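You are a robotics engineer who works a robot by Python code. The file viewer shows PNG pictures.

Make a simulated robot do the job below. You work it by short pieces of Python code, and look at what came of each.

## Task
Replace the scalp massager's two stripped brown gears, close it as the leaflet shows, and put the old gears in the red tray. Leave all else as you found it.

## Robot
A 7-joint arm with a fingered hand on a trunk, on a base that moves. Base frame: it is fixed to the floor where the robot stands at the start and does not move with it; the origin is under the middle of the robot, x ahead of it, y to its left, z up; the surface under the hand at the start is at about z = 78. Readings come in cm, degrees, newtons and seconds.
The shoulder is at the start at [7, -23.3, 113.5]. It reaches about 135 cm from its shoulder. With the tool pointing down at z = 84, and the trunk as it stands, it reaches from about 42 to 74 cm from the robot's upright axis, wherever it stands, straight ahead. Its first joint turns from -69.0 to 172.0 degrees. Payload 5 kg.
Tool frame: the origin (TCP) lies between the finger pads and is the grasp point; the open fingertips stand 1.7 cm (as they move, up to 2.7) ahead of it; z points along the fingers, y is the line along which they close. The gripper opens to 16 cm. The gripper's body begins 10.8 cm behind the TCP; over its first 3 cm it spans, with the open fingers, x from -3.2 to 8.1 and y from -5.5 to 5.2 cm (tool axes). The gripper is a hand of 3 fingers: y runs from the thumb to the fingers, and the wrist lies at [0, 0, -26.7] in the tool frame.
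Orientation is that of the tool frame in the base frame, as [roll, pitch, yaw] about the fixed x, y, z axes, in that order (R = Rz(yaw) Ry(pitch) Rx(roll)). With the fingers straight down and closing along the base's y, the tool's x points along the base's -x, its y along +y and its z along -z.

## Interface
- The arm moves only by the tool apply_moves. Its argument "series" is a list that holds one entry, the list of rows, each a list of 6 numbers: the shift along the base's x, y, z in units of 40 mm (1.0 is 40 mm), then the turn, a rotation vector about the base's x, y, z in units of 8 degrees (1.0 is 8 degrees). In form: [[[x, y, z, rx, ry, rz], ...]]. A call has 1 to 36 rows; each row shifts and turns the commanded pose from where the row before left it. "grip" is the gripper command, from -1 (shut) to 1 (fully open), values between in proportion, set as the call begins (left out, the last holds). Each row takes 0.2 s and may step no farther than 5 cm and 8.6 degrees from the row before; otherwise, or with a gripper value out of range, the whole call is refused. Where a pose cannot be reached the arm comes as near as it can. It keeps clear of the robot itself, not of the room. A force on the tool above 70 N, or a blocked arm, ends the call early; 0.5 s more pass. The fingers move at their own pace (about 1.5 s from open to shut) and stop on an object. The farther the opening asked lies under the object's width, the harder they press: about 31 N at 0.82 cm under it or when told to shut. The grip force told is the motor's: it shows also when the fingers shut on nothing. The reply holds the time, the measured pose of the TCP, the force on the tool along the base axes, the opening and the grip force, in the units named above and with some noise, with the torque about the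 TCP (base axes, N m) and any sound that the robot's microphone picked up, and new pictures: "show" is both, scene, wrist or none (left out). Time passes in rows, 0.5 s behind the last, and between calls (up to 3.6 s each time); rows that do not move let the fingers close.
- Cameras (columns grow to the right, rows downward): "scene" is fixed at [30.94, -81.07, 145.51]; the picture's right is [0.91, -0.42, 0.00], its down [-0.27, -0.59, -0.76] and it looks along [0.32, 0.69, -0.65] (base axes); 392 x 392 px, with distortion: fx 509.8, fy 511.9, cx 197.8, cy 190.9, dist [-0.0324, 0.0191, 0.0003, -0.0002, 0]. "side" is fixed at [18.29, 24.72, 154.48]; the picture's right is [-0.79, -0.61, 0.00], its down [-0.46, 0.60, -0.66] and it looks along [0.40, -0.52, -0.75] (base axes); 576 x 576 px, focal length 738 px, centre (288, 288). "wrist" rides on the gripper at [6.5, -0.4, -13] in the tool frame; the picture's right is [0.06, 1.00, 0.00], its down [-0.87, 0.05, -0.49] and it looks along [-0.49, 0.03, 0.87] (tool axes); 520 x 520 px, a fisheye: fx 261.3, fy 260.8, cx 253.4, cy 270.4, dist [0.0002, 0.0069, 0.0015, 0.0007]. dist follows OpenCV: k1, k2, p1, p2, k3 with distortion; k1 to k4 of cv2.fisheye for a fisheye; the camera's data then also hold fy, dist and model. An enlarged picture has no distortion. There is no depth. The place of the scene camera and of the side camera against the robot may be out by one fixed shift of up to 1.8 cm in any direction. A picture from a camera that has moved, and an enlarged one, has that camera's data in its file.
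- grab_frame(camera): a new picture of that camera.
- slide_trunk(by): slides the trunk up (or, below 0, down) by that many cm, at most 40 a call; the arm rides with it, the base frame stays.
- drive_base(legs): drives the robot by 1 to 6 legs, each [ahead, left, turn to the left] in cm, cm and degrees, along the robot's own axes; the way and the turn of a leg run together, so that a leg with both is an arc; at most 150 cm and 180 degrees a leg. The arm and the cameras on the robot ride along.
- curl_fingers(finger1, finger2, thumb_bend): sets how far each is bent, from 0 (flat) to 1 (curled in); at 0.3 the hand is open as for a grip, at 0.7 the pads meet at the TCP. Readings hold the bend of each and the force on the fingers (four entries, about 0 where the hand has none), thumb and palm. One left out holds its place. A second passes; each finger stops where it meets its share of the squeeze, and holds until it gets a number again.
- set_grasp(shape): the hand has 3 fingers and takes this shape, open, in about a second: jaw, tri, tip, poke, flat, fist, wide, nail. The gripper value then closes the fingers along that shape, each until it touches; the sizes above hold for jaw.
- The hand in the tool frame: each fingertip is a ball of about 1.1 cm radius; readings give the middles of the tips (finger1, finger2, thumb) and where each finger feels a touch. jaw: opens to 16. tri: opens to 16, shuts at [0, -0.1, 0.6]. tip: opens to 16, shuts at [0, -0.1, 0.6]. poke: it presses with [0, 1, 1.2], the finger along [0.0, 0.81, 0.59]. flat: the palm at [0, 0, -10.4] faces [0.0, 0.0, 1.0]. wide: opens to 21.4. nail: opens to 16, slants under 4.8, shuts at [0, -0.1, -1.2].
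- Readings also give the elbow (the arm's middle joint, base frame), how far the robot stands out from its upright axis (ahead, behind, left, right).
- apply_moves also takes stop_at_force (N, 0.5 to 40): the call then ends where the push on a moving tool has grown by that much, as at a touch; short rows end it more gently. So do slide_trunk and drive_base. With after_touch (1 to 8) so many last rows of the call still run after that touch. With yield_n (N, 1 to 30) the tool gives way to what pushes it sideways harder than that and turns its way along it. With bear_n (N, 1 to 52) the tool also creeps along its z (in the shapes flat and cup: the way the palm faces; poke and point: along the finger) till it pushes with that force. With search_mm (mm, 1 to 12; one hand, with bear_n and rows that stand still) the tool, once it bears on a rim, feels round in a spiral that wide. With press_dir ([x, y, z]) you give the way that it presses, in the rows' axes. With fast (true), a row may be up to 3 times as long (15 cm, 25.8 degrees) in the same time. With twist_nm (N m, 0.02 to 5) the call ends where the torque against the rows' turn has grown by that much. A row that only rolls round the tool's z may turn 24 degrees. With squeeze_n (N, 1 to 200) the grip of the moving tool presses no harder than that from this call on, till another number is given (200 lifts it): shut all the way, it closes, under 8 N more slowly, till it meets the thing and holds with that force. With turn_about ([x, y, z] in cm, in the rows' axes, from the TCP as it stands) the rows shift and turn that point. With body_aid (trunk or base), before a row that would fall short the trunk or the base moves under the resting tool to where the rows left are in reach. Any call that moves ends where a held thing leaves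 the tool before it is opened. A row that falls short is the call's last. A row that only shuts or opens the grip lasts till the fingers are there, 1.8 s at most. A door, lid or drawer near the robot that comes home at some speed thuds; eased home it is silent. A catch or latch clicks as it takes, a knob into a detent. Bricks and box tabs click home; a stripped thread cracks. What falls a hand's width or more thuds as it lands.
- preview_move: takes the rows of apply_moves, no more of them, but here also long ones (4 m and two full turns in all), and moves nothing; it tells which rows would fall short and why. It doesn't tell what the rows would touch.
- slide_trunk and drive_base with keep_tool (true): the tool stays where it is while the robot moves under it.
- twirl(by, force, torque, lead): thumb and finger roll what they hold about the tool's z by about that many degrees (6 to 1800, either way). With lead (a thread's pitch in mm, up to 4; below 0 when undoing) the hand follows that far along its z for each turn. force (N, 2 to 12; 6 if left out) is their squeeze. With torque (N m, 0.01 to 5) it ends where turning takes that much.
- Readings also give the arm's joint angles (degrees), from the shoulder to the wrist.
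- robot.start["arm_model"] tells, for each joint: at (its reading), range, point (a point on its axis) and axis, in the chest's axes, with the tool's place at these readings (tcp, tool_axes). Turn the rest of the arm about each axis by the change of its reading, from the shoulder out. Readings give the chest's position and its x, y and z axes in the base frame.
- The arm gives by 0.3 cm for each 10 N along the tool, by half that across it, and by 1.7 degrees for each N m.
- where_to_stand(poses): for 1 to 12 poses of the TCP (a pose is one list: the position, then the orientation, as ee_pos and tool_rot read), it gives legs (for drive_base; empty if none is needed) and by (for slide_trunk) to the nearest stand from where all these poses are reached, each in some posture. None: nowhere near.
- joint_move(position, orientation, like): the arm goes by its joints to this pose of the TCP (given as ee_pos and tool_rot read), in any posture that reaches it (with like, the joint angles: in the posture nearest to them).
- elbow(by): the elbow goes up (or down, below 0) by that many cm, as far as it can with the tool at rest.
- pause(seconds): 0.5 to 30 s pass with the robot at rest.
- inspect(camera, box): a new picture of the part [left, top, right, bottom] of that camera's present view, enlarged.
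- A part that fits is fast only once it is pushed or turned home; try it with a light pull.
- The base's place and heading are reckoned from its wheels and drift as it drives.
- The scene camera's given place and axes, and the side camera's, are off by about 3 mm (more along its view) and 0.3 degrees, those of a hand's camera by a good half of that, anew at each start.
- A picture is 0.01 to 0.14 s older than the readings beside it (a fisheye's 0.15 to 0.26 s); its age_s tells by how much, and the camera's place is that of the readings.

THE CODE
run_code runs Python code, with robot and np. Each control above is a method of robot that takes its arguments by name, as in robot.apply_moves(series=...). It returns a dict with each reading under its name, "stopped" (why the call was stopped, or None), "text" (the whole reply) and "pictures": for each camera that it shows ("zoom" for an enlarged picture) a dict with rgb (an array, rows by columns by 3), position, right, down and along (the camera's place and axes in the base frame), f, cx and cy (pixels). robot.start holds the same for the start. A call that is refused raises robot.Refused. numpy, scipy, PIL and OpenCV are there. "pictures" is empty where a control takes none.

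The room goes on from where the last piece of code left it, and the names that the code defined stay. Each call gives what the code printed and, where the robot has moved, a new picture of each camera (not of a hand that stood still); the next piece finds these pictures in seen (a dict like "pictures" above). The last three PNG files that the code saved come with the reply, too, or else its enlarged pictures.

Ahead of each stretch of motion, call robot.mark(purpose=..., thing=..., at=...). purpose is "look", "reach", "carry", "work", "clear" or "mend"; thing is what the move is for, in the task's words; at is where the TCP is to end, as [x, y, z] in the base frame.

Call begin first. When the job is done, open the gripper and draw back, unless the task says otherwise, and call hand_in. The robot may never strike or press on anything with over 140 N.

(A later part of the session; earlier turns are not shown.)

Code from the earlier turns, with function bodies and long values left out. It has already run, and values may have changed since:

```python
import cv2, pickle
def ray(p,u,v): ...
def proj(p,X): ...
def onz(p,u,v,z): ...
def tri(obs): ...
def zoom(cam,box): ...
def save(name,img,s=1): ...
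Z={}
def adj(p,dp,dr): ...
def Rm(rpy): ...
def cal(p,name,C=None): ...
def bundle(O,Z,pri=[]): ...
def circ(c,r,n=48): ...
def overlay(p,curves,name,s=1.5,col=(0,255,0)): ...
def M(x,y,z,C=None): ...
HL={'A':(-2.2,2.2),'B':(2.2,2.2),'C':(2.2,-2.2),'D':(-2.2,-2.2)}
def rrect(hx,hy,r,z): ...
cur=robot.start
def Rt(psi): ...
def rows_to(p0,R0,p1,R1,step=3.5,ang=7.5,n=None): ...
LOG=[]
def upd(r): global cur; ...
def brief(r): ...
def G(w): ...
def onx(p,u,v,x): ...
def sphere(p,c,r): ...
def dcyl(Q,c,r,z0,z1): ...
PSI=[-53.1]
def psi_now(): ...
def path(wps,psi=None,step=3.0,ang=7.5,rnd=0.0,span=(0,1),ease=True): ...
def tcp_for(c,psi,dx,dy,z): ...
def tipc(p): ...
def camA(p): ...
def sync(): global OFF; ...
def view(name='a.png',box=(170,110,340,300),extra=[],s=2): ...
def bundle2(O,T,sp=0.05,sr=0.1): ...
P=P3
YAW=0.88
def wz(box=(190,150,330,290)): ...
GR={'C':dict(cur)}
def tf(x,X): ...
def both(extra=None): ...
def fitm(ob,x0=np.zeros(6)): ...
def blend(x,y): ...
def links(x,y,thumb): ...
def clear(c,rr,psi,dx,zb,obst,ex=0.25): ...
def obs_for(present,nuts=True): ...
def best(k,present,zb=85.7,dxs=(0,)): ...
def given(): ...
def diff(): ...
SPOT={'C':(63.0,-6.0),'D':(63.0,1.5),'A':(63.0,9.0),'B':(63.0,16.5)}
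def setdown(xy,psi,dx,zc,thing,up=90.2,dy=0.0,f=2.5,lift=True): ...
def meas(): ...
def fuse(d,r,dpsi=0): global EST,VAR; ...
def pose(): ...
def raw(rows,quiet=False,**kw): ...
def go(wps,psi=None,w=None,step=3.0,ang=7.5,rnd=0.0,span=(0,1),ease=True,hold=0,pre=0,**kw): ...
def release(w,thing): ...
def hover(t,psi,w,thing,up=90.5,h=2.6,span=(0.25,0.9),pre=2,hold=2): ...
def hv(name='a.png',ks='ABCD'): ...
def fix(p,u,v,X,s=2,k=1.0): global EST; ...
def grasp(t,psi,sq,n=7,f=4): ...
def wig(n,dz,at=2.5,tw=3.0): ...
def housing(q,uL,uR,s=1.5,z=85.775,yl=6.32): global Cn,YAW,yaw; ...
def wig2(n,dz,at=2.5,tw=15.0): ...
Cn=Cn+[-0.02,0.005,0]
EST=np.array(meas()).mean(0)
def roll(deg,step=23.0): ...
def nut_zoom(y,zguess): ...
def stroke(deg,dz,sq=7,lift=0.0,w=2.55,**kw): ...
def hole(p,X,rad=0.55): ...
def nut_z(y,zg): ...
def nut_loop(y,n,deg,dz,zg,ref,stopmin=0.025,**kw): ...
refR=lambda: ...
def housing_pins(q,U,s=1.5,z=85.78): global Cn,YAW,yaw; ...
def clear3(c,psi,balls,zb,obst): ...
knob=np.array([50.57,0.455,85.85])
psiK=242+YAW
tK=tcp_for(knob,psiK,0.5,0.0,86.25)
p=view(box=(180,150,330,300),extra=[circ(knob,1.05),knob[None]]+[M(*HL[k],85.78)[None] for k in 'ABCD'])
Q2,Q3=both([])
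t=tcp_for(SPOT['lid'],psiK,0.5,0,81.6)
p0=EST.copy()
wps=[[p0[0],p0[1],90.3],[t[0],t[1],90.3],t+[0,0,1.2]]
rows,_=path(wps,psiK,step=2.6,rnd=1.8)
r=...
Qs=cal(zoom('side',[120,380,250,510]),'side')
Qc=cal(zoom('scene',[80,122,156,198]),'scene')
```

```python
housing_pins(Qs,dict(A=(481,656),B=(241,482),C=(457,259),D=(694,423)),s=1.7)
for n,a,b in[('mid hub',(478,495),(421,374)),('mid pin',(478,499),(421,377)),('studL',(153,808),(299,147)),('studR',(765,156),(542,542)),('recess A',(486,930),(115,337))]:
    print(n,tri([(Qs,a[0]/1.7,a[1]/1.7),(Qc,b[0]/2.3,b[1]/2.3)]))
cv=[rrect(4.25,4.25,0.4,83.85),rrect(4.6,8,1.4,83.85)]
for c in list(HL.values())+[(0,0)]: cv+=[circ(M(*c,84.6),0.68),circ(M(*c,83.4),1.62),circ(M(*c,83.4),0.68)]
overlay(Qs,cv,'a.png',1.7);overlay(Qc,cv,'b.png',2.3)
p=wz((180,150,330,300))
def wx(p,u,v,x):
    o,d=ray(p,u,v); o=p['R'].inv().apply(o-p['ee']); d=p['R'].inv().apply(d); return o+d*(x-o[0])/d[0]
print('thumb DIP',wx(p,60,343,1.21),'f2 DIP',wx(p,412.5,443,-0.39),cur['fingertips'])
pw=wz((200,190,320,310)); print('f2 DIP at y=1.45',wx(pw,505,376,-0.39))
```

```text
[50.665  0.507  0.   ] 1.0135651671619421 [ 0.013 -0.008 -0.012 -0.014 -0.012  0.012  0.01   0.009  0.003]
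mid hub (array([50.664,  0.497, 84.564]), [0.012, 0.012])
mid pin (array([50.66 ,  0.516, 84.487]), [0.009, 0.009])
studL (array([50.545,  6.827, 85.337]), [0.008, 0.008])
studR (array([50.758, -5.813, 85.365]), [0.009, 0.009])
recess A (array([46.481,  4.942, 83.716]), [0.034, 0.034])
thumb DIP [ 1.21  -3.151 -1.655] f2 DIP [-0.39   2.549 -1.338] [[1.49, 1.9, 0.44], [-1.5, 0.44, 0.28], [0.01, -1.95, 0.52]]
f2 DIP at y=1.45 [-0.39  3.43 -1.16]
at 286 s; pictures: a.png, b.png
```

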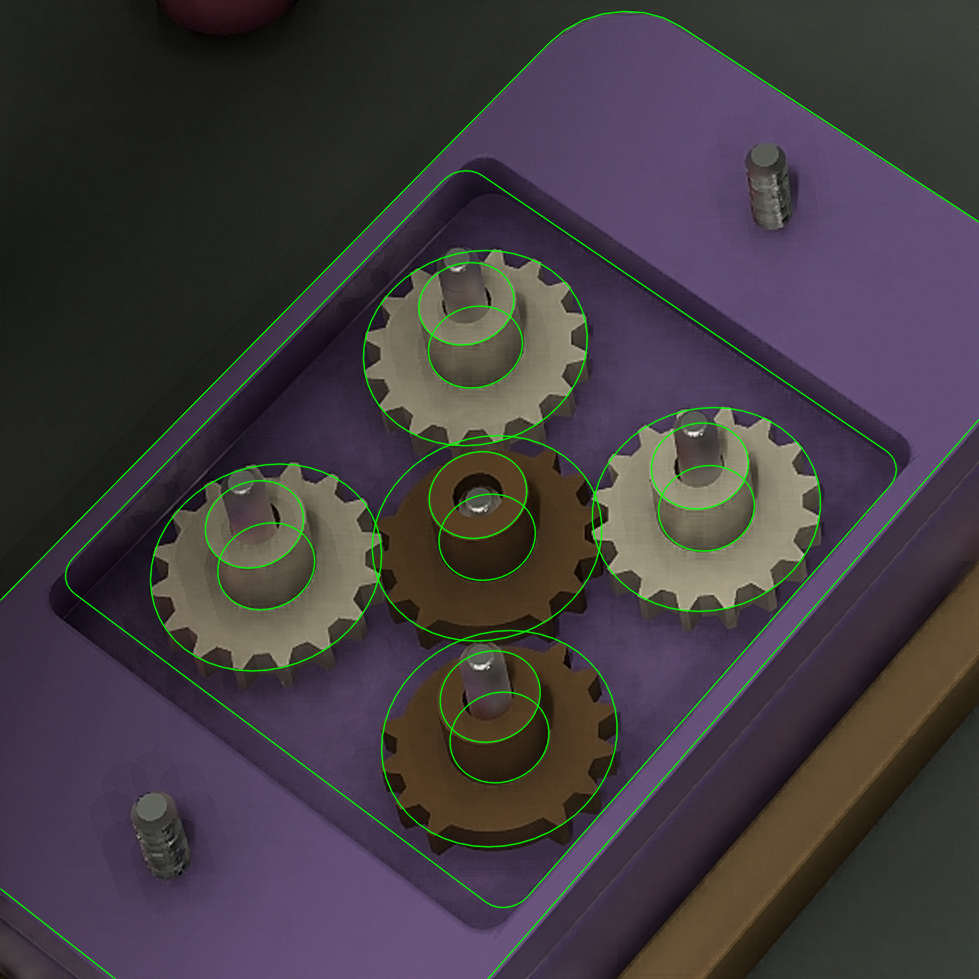

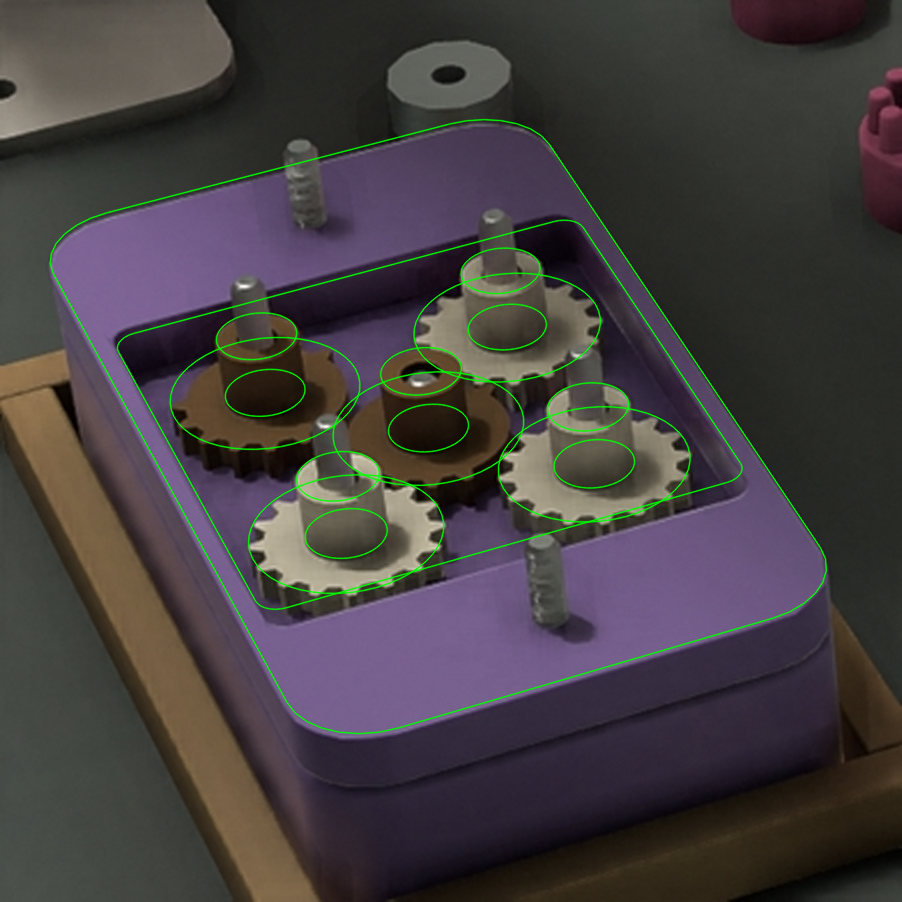

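```python
def finger_pts(x,y,thumb,zb):
    s=-1 if thumb else 1
    k=[(0,0),(1.2,2.2),(3.7,5.6)] if thumb else [(0,0),(2.0,1.75),(3.6,5.6)]
    pts=[]
    for i in range(2):
        for t in np.linspace(0,1,9):
            for xx in((-0.12,0.12) if thumb else (0,)):
                pts.append((x+xx,y+s*(k[i][0]*(1-t)+k[i+1][0]*t),zb+k[i][1]*(1-t)+k[i+1][1]*t,1.05+0.12*min(1,i+t)))
    nl=[(0.3,-1.3),(0.7,-0.85),(1.0,-0.3)] if thumb else [(0.1,-1.17),(0.6,-0.95),(1.05,-0.55)]
    for a,b in nl:
        for xx in(-0.6,0,0.6): pts.append((x+xx,y+s*a,zb+b,0.04))
    return np.array(pts)
def world_obs(skip,gone=()):
    ob=[((0,y),0.27,83.8,85.35) for y in(-6.32,6.32)]
    for k,c in dict(HL,M=(0,0)).items():
        if k!=skip: ob.append((c,0.27,82.8,85.78 if k!='M' else 84.45))
        if k not in gone:
            ob.append((c,1.63,82.8,83.37))
            if k!=skip: ob.append((c,0.7,82.8,84.57))
    return ob
def drim(Q):
    inside=np.minimum(4.2-np.abs(Q[:,0]),4.55-np.abs(Q[:,1])); out=np.maximum(np.abs(Q[:,0])-4.6,np.abs(Q[:,1])-8)
    dr=np.maximum(np.maximum(inside,out),0); dz=Q[:,2]-83.8
    return np.where(dr>0,np.hypot(dr,np.maximum(dz,0)),dz)
def clr(c,psi,dx,dy,ys,ztcp,ob,skipdisc=False):
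    R=Rt(psi).as_matrix(); out=[]
    for x,y,th in zip((1.5,-1.5,0),ys,(0,0,1)):
        F=finger_pts(x-dx,y-dy,th,ztcp-(0.5 if th else 0.6)); Q=np.c_[np.array(c)+np.outer(F[:,0],R[:2,0])+np.outer(F[:,1],R[:2,1]),F[:,2]]
        d=[(dcyl(Q,*o)-F[:,3]+(0.25 if o[1]>1.5 else 0)).min() for o in ob]+[(drim(Q)-F[:,3]).min()]
        out.append(min(d))
    return np.array(out)
def search(k,gone,ztcp,dxs,ex=0.25,L=1.75):
    c=dict(HL,M=(0,0))[k]; ob=world_obs(k,gone)
    for dx in dxs:
        res=[]
        for ps in np.arange(-60,290,3.):
            def yy(L):
                f=[np.sqrt(L*L-(x-dx)**2) if abs(x-dx)<1.72 else None for x in(1.5,-1.5)]; m=max(v for v in f if v is not None)
                return [m if v is None else v for v in f]+[-np.sqrt(L*L-dx*dx)],m
            y0,m=yy(L); y1=[m+ex,m+ex,y0[2]-ex]
            res.append((ps,min(clr(c,ps,dx,0,y0,ztcp,ob).min(),clr(c,ps,dx,0,y1,ztcp,ob).min())))
        v=np.array(res); print(k,gone,ztcp,dx,[(float(v[i,0]),round(float(v[i,1]),2)) for i in range(len(v)) if v[i,1]>=v[i-1,1] and v[i,1]>v[(i+1)%len(v),1] and v[i,1]>v[:,1].max()-0.15])
search('A',(),85.25,(0,0.15,-0.15,0.75,-0.75))
search('M',('A',),85.25,(0,0.15,0.6,0.75,0.9))
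```

```text
A () 85.25 0 [(-15.0, 0.07), (90.0, 0.15), (219.0, 0.02)]
A () 85.25 0.15 [(-6.0, 0.09), (90.0, -0.0)]
A () 85.25 -0.15 [(90.0, -0.0), (222.0, 0.06)]
A () 85.25 0.75 [(-9.0, -0.14)]
A () 85.25 -0.75 [(-9.0, -0.2), (9.0, -0.2), (93.0, -0.27)]
M ('A',) 85.25 0 [(-60.0, -0.6), (-30.0, -0.6), (0.0, -0.69), (30.0, -0.6), (60.0, -0.6), (90.0, -0.69), (120.0, -0.6), (150.0, -0.6), (180.0, -0.69), (210.0, -0.6), (240.0, -0.6), (270.0, -0.69)]
M ('A',) 85.25 0.15 [(-30.0, -0.53), (60.0, -0.53), (150.0, -0.53), (240.0, -0.53)]
M ('A',) 85.25 0.6 [(-30.0, -0.13), (60.0, -0.1), (150.0, -0.13), (240.0, -0.13)]
M ('A',) 85.25 0.75 [(-30.0, -0.05), (60.0, 0.05), (150.0, -0.05), (240.0, -0.05)]
M ('A',) 85.25 0.9 [(-27.0, -0.09), (63.0, 0.05), (153.0, -0.09), (243.0, -0.09)]
at 286 s; pictures: none, as the robot has not moved
```

```python
def rect(p,c,z,half=4.6,ppc=100):
    g=np.linspace(-half,half,int(2*half*ppc)); X,Y=np.meshgrid(g,-g)   # right = +x, up = +y
    W=np.stack([c[0]+X.ravel(),c[1]+Y.ravel(),np.full(X.size,z)],1); uv=(proj(p,W)-0.5).astype(np.float32)
    return cv2.remap(np.ascontiguousarray(p['rgb']).astype(np.uint8),uv[:,0].reshape(X.shape),uv[:,1].reshape(X.shape),cv2.INTER_CUBIC)
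Qz=cal(zoom('side',[132,400,236,504]),'side'); OLD=Qz
save('a.png',np.clip(rect(Qz,Cn,83.37)*1.5,0,255))
Sg=cal(Z['side_g'],'side'); Wg=zoom('side',[200,262,315,377]); Wg=cal(Wg,'side')
save('b.png',np.clip(np.hstack([rect(Wg,P['g1'],79.8,2.2,120),rect(Wg,P['g2'],79.8,2.2,120)])*1.3,0,255))
```

```text
at 286 s; pictures: a.png, b.png
```

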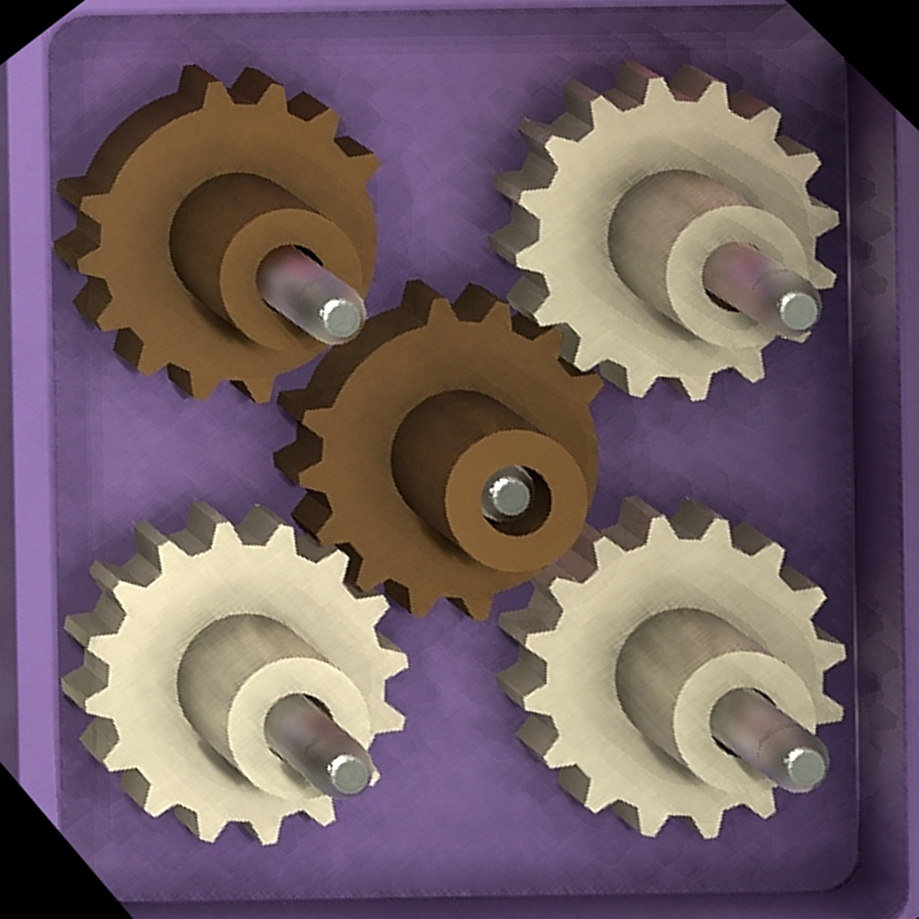

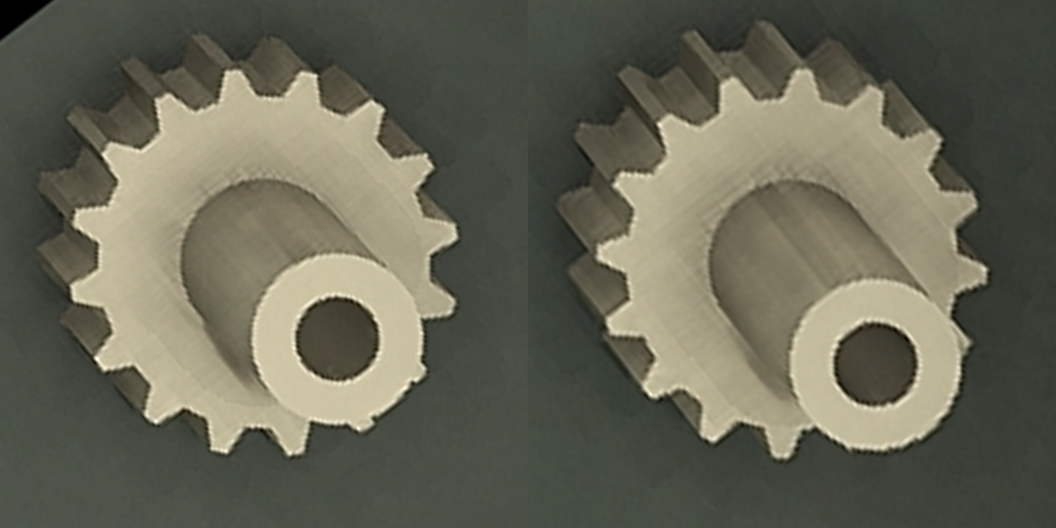

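```python
a,e1=tri([(Q2,266/1.8,577/1.8),(Q3,355/2.6,98/2.6)]);b,e2=tri([(Q2,698/1.8,137/1.8),(Q3,576/2.6,467/2.6)])
print(a,b,e1,e2,(a+b)/2, 'knob before',knob)
ax=(a-b)/np.linalg.norm(a-b); print('tilt',np.degrees(np.arcsin(ax[2])),'knob pinch now',(a+b)/2+1.4*np.array([0,-ax[2],0]))
for i in range(len(LOG)-6,len(LOG)): print(LOG[i].get('t'),LOG[i].get('ee_pos'),LOG[i].get('chest position'),LOG[i].get('joint angles'),LOG[i].get('trunk travel left (down, up)'))
```

```text
[50.787  6.76  87.082] [50.969 -5.886 86.72 ] [0.011, 0.011] [0.009, 0.009] [50.878  0.437 86.901] knob before [50.57   0.455 85.85 ]
tilt 1.6406041310237416 knob pinch now [50.878  0.397 86.901]
276.0 [50.32, 0.17, 88.23] [0.46, -0.34, 113.32] [123.0, 20.2, -110.1, 133.8, -62.8, 16.3, -130.9] [-52.5, 41.5]
277.4 [50.32, 0.18, 86.23] [0.46, -0.13, 113.56] [121.4, 19.1, -111.9, 133.5, -62.1, 14.1, -131.1] [-52.5, 41.5]
278.6 [50.31, 0.13, 86.24] [0.48, -0.15, 113.54] [121.4, 18.9, -111.9, 133.3, -62.3, 14.6, -131.1] [-52.5, 41.5]
280.6 [50.57, -0.0, 88.95] [0.46, -0.16, 113.54] [123.3, 19.9, -110.3, 133.1, -63.1, 17.6, -131.5] [-52.5, 41.5]
283.8 [47.27, 25.75, 82.93] [0.6, 0.0, 113.47] [117.2, -8.0, -106.4, 114.1, -60.8, 16.6, -120.7] [-52.5, 41.5]
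285.8 [47.19, 25.57, 81.73] [0.59, -0.01, 113.46] [116.3, -8.2, -107.2, 114.4, -60.4, 15.1, -120.8] [-52.5, 41.5]
at 286 s; pictures: none, as the robot has not moved
```

```python
LIDPOSE=(EST.copy(),psiK)
robot.mark(purpose='clear',thing='lid',at=list(EST+[0,0,2.5]))
r=raw([[0]*6,[0]*6,[0,0,0.7/4,0,0,0],[0,0,1.8/4,0,0,0]],grip=G(2.8),quiet=True)
psiG=90+YAW; gA=M(*HL['A'],84.57); tG=tcp_for(gA,psiG,0,0.31,85.25)
r=hover(tG,psiG,0.95,'old brown gear',up=88.6,h=2.7,span=(0.05,0.92),pre=0)
def gv(name='a.png',box=(190,170,330,310),extra=[]):
    return view(name,box,[M(*HL[k],85.78)[None] for k in 'ABCD']+[circ(M(*c,84.57),0.7) for c in list(HL.values())+[(0,0)]]+extra)
p=gv()
```

```text
t 292.7 pos [48.83, 2.59, 87.97] rot [179.7, -0.2, -88.8] F [0.3, 0.1, -0.4] T [0.02, 0.02, 0.0] w 0.98 ff 0.1 stop None
   tips [[1.59, 1.54, 0.68], [-1.49, 1.53, 0.56], [-0.04, -1.65, 0.47]] ffs [0.0, 0.0, 0.0, 0.1, 0.0, 0.0] J [116.2, 18.3, -101.9, 133.2, -70.6, 15.8, 23.8]
   >> mean force: [0.05, 0.19, -0.08]
   >> joints allow a turn about the tool's z of: [150.0, -190.0]
   pred [48.737  2.674 87.95 ] read-pred [ 0.093 -0.084  0.02 ] cam-pred [-0.191 -0.083 -0.02 ] EST [48.695  2.602 87.95 ]
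at 293 s; pictures: scene, wrist, side, a.png
```

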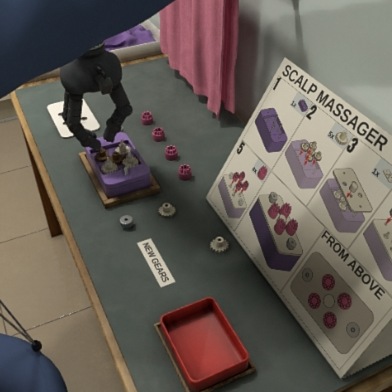

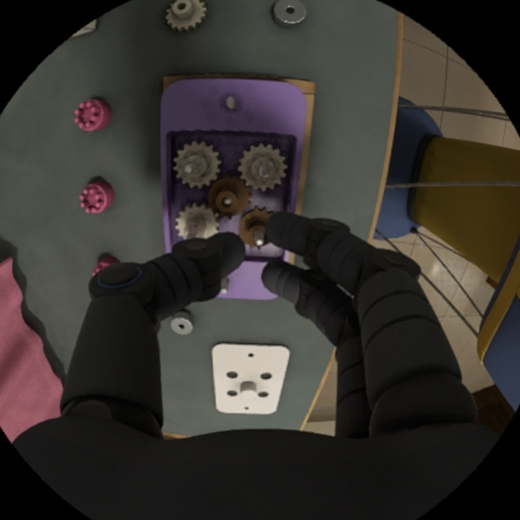

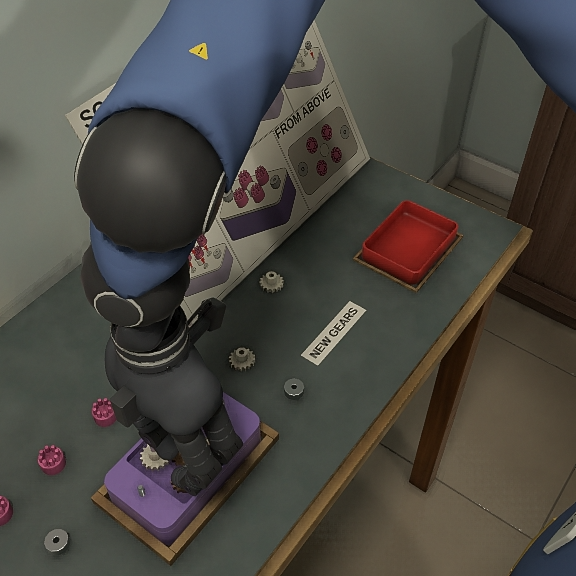

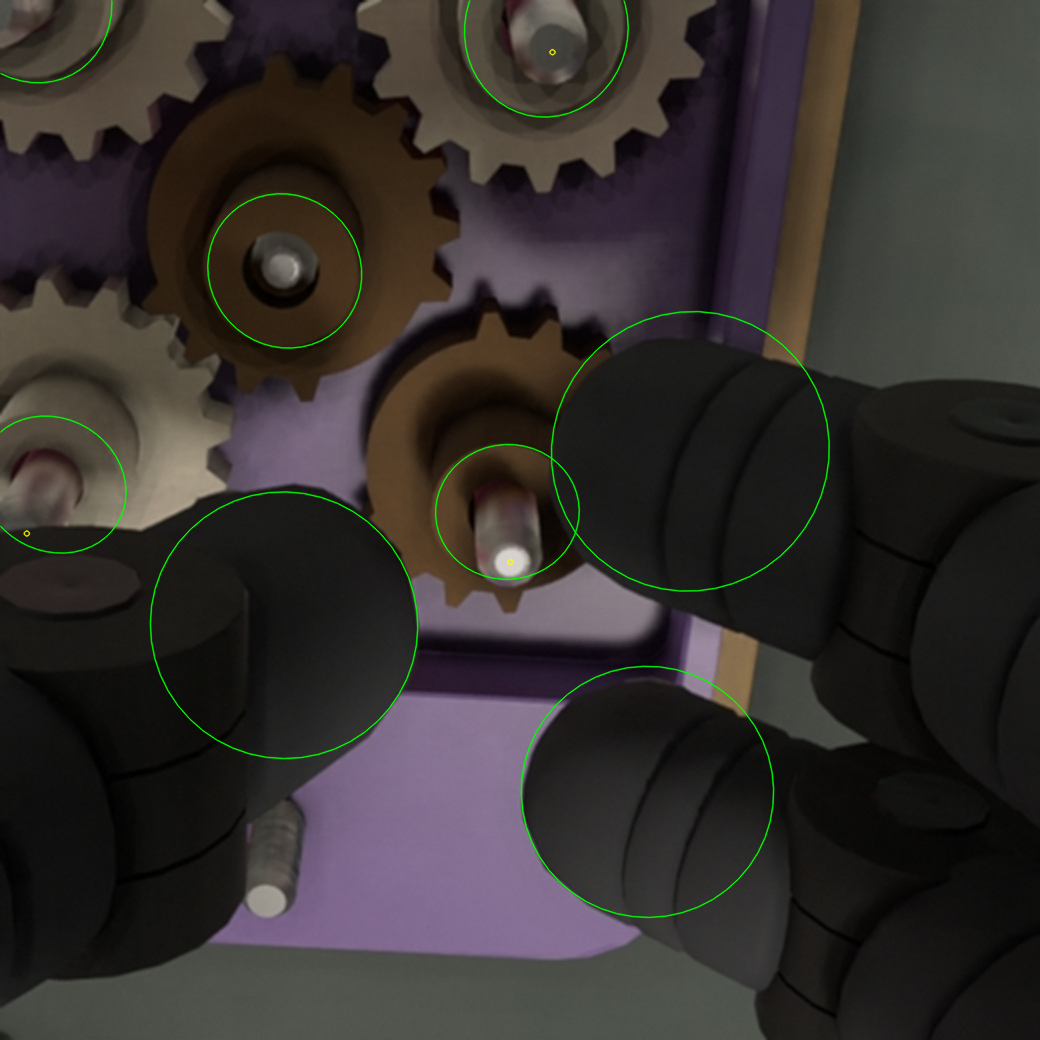

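```python
fix(p,511,562,M(*HL['A'],85.78))
tG=tcp_for(gA,psiG,0,0.31,85.15)
r=go([tG+[0,0,2.0],tG+[0,0,0.6]],psiG,step=0.7,rnd=0.4,span=(0,0.3),stop_at_force=2.5,quiet=True)
if not r['stopped']: r=go([tG],psiG,step=0.2,ease=False,stop_at_force=2.0)
else: brief(r)
if EST[2]<85.45: r=raw([[0]*6]*6,grip=-1,squeeze_n=3)
p=gv(box=(200,190,320,310))
Qc=cal(zoom('scene',[80,122,156,198]),'scene');save('b.png',np.clip(Qc['rgb']*1.3,0,255),2.3)
```

```text
fix [0.006 0.002 0.   ]
t 294.9 pos [48.83, 2.77, 85.31] rot [179.6, 0.0, -88.8] F [0.4, 0.3, 0.1] T [0.01, -0.02, -0.02] w 0.98 ff 0.1 stop None
   tips [[1.59, 1.54, 0.68], [-1.49, 1.53, 0.56], [-0.04, -1.65, 0.47]] ffs [0.1, 0.2, 0.0, 0.0, 0.0, 0.0] J [114.0, 17.6, -103.9, 133.0, -69.8, 12.7, 23.6]
   >> joints allow a turn about the tool's z of: [150.0, -190.0]
   pred [48.737  2.674 85.15 ] read-pred [0.093 0.096 0.16 ] cam-pred [0.046 0.163 0.094] EST [48.754  2.707 85.198]
t 296.5 pos [48.88, 2.76, 85.34] rot [179.7, 0.0, -88.8] F [1.9, 0.1, -0.3] T [0.02, 0.01, 0.0] w 0.0 ff 2.8 stop None
   tips [[1.47, 1.17, 0.62], [-1.49, 0.96, 0.63], [0.01, -1.19, 0.5]] ffs [2.2, 0.5, 0.1, 0.0, 4.4, 0.0] J [114.0, 17.6, -103.9, 133.0, -69.8, 12.7, 23.6]
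   >> mean force: [1.12, 0.0, 0.56]
   >> touch: [[0.77, 0.85, 0.99], [-0.63, 0.53, 0.61], [0.07, -0.15, 0.62]]
   >> joints allow a turn about the tool's z of: [150.0, -190.0]
   pred [48.754  2.707 85.198] read-pred [0.126 0.053 0.142] cam-pred [0.091 0.13  0.075] EST [48.782  2.73  85.232]
at 297 s; pictures: scene, wrist, side, a.png, b.png
```

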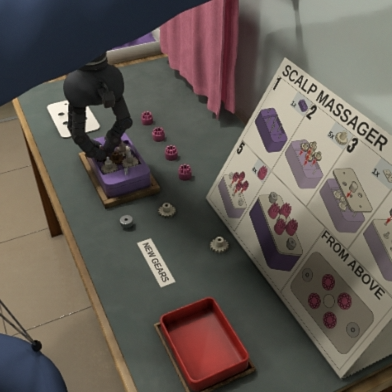

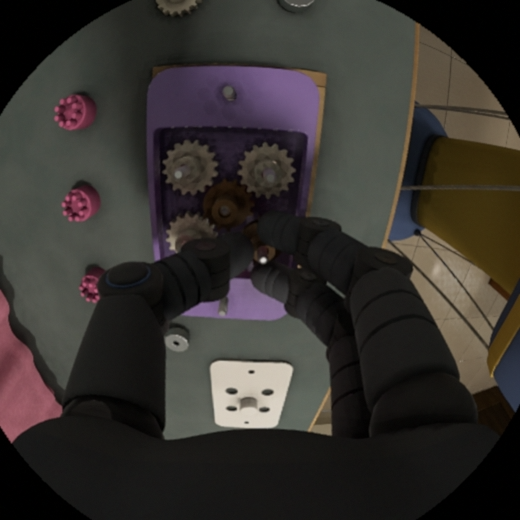

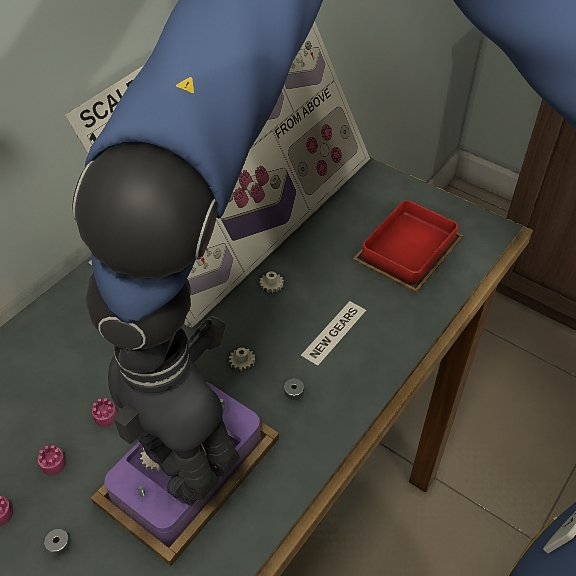

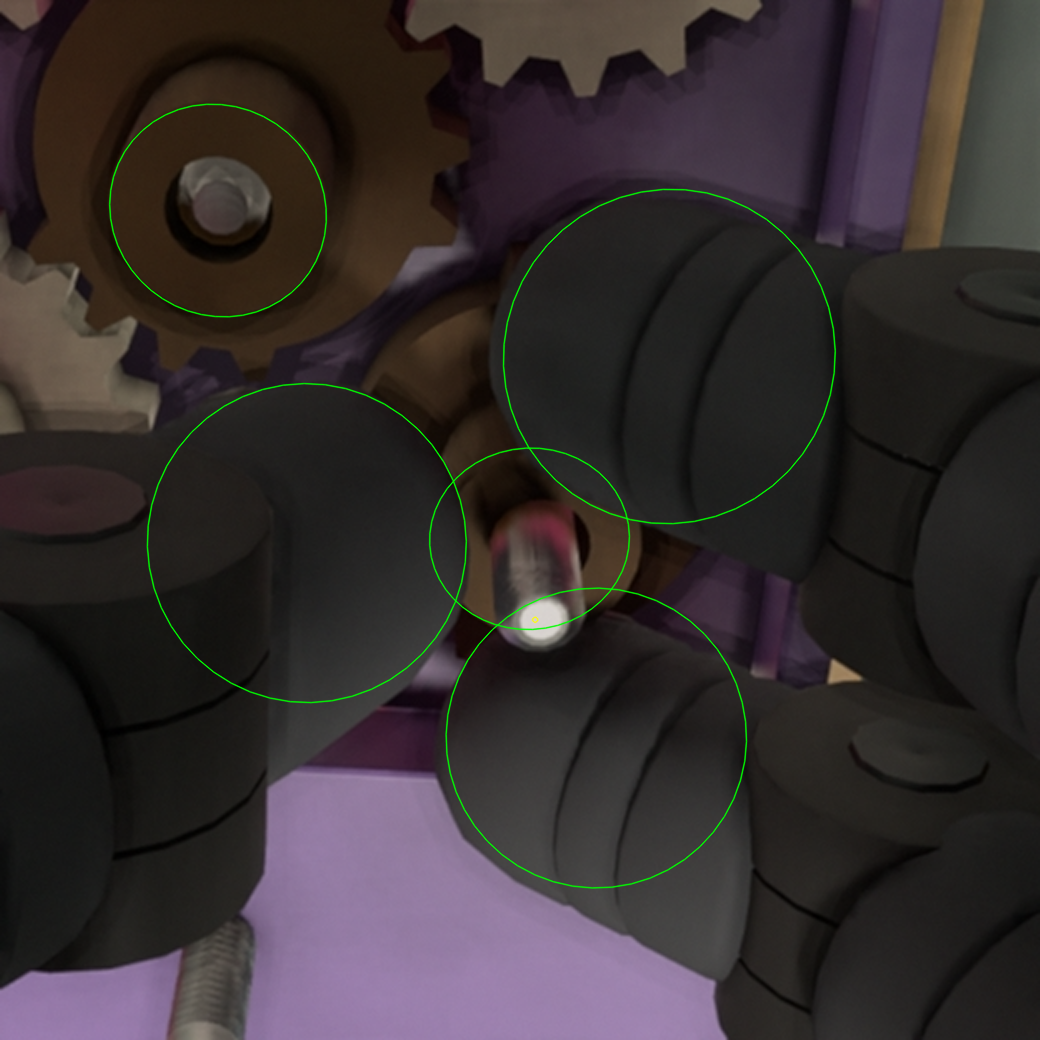

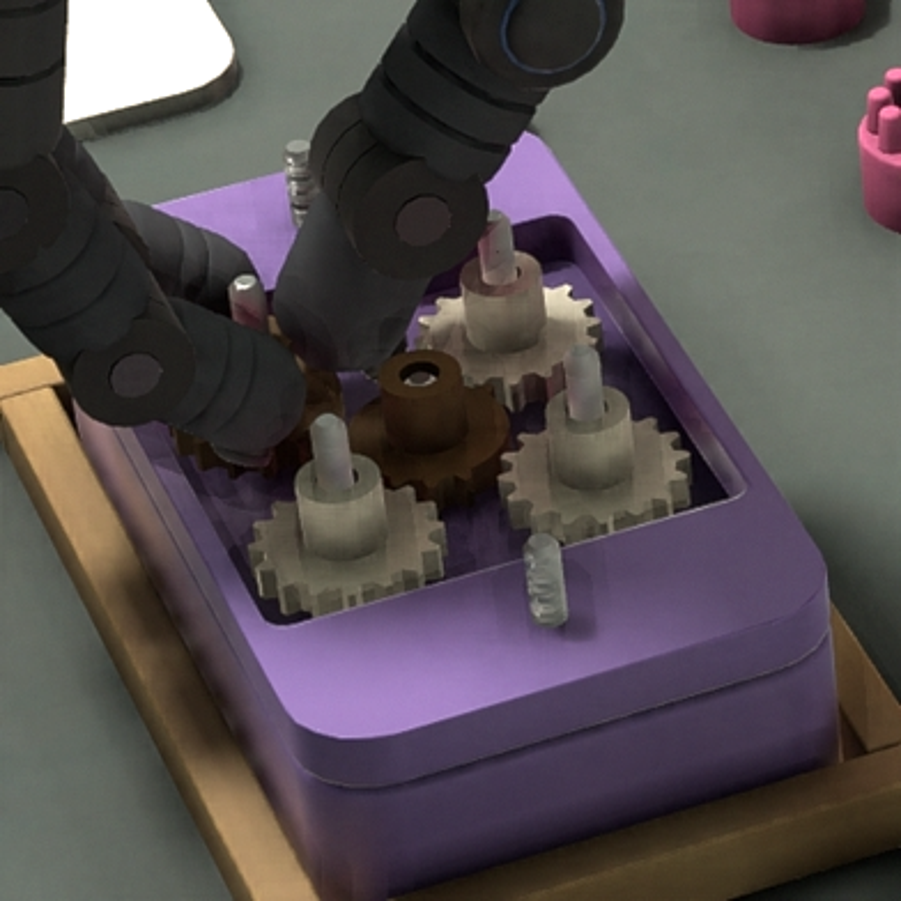

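```python
import inspect as _ins
print(cur['text'])
p=gv('a.png')
Q2,Q3=both([M(*HL[k],85.78)[None] for k in 'ABCD'])
```

```text
t: 296.5
ee_pos: [48.88, 2.76, 85.34]
tool_rot: [179.7, 0.0, -88.8]
ft_force: [1.9, 0.1, -0.3]
mean force: [1.12, 0.0, 0.56]
ft_torque: [0.02, 0.01, 0.0]
gripper_width: 0.0
finger_force: 2.8
shape: tip
bend: [0.7, 0.71, 0.7]
finger forces: [2.2, 0.5, 0.1, 0.0, 4.4, 0.0]
fingertips: [[1.47, 1.17, 0.62], [-1.49, 0.96, 0.63], [0.01, -1.19, 0.5]]
touch: [[0.77, 0.85, 0.99], [-0.63, 0.53, 0.61], [0.07, -0.15, 0.62]]
joint angles: [114.0, 17.6, -103.9, 133.0, -69.8, 12.7, 23.6]
elbow: [57.07, -36.77, 134.96]
joints allow a turn about the tool's z of: [150.0, -190.0]
trunk travel left (down, up): [-52.5, 41.5]
robot x, y, heading: [-0.05, 0.41, -0.3]
stands out: [67.0, 28.0, 28.0, 46.2]
chest position: [0.37, -0.41, 113.46]
chest axes: [[1.0, 0.0, -0.0043], [0.0, 1.0, 0.0024], [0.0043, -0.0024, 1.0]]
at 297 s; pictures: a.png, b.png, c.png
```

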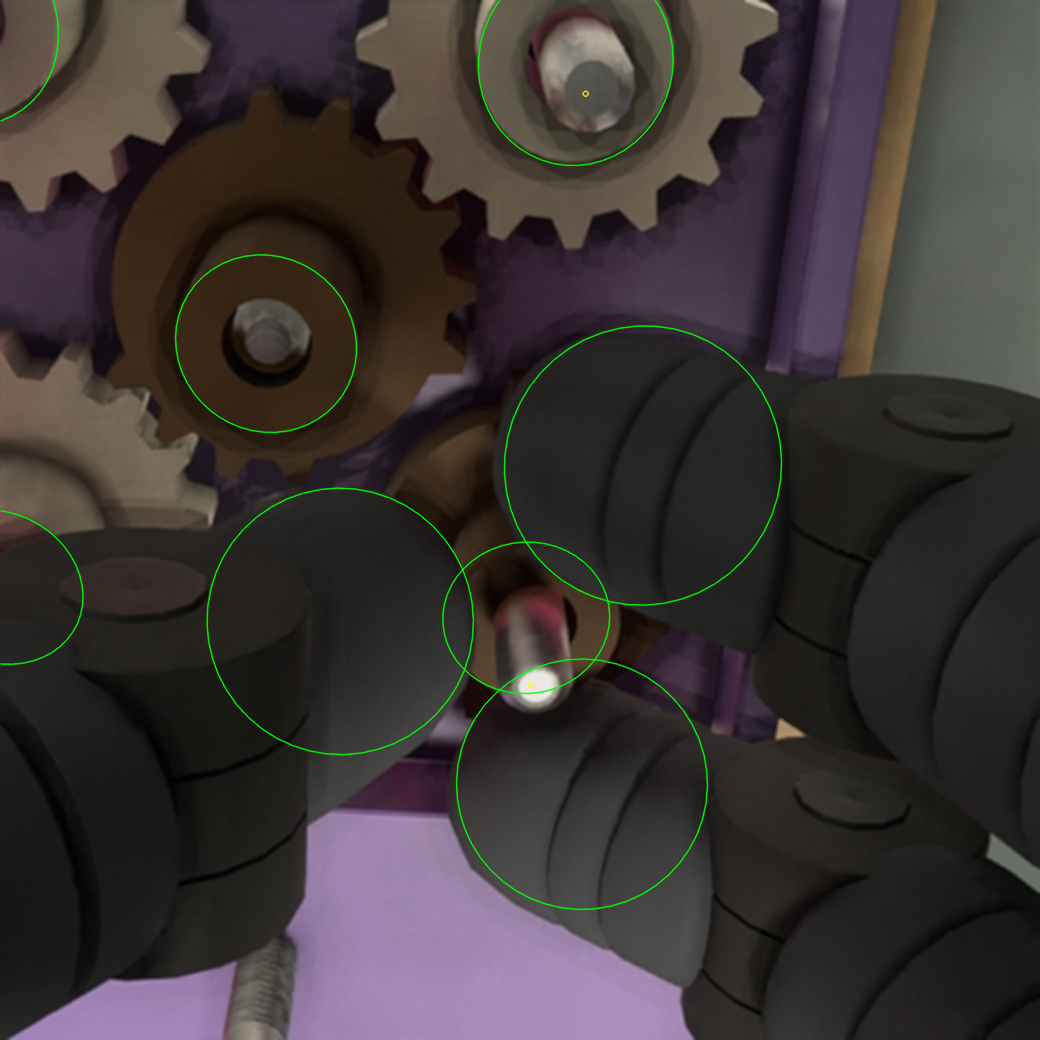

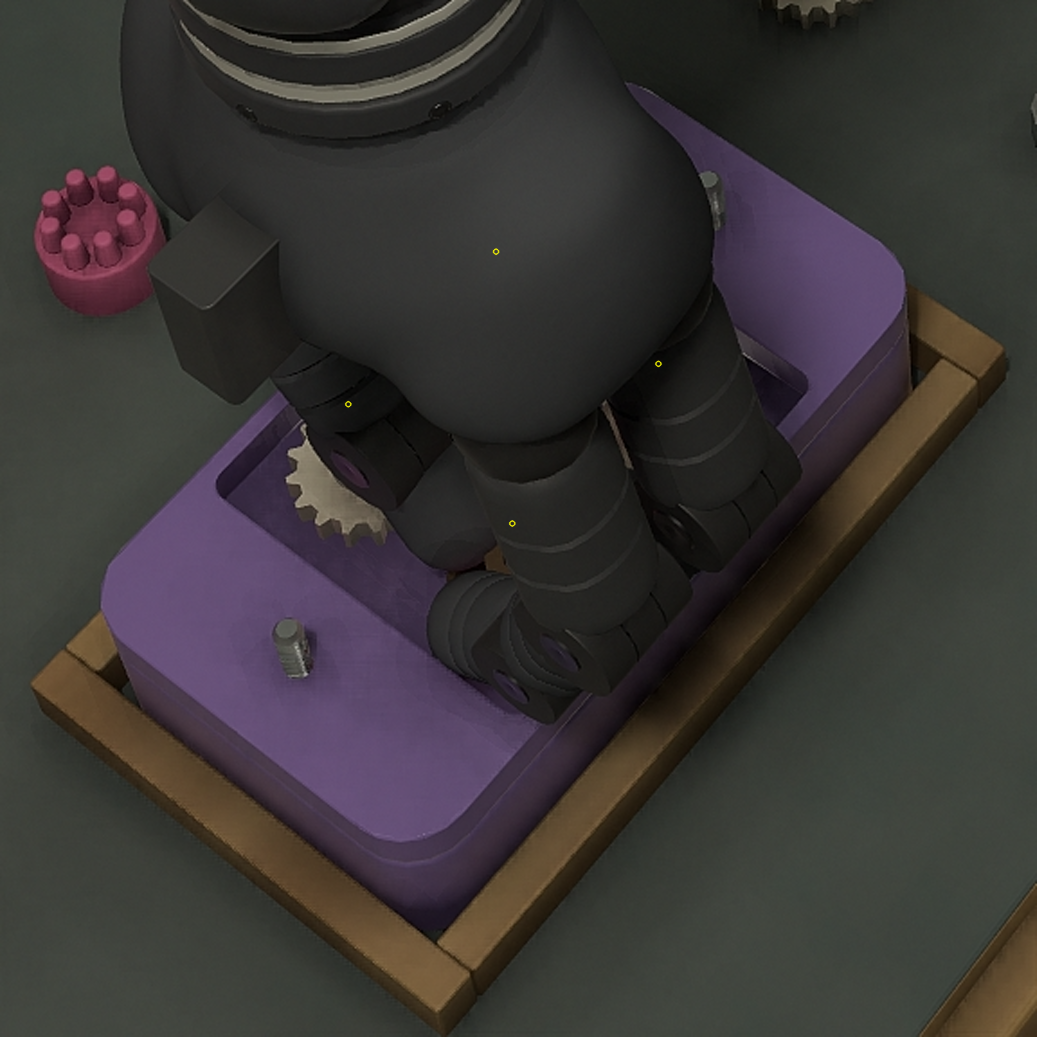

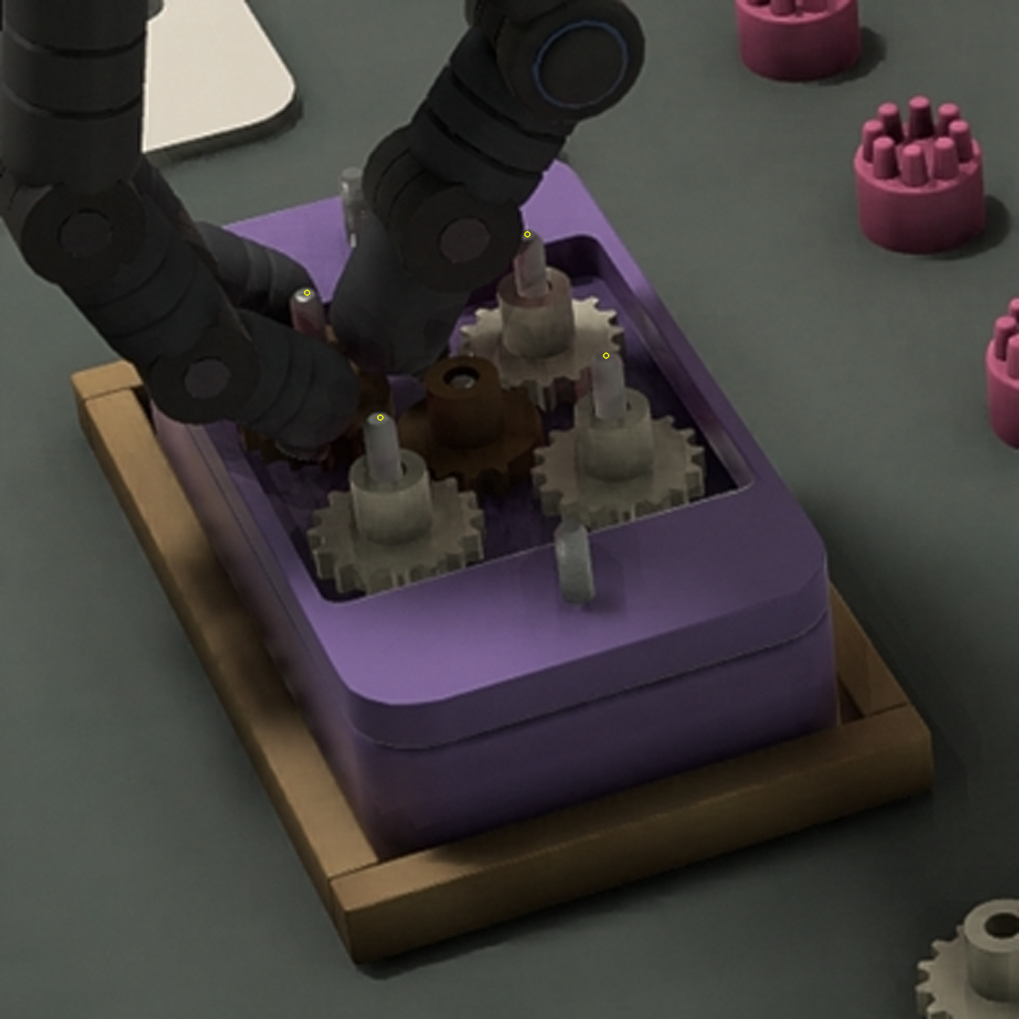

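```python
rows,_=path([EST+[0,0,4],[49.2,-41.4,89.5],[49.2,-41.4,82.0]],psi=60,step=4,ang=7.5,rnd=0,span=(0,1),ease=True)
print(len(rows)); 
try: print(robot.preview_move(series=[[list(map(float,r)) for r in rows]])['text'])
except Exception as e: print(e)
robot.mark(purpose='carry',thing='old brown gear',at=[49.2,-41.4,82.0])
r=go([EST+[0,0,0.5],EST+[0,0,3.6]],PSI[0],step=0.45,ease=False,stop_at_force=3,hold=1)
p=gv('a.png')
Q3=cal(zoom('scene',[72,100,168,196]),'scene'); overlay(Q3,[M(*HL[k],85.78)[None] for k in 'ABCD'],'c.png',2.6)
```

```text
16
every row is in reach
fingertips at the last pose, as now bent (base frame): [[47.6, -42.1, 81.3], [49.2, -39.6, 81.3], [50.3, -41.9, 81.4]]
t 298.8 pos [48.76, 2.85, 88.72] rot [-180.0, -0.1, -88.8] F [-0.6, -0.6, -0.8] T [-0.03, -0.01, 0.0] w 0.0 ff 3.0 stop None
   tips [[1.46, 1.18, 0.7], [-1.49, 0.96, 0.63], [-0.04, -1.14, 0.53]] ffs [2.4, 1.5, 0.0, 0.0, 2.8, 0.0] J [117.0, 18.2, -101.8, 133.3, -70.4, 16.4, 24.0]
   >> touch: [[0.7, 0.65, 0.73], [-0.67, 0.66, 0.66], [0.16, -0.1, 0.59]]
   >> joints allow a turn about the tool's z of: [150.0, -190.0]
   pred [48.782  2.73  88.832] read-pred [-0.022  0.12  -0.112] cam-pred [-0.258 -0.055 -0.093] EST [48.738  2.74  88.797]
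at 299 s; pictures: scene, wrist, side, a.png, c.png
```

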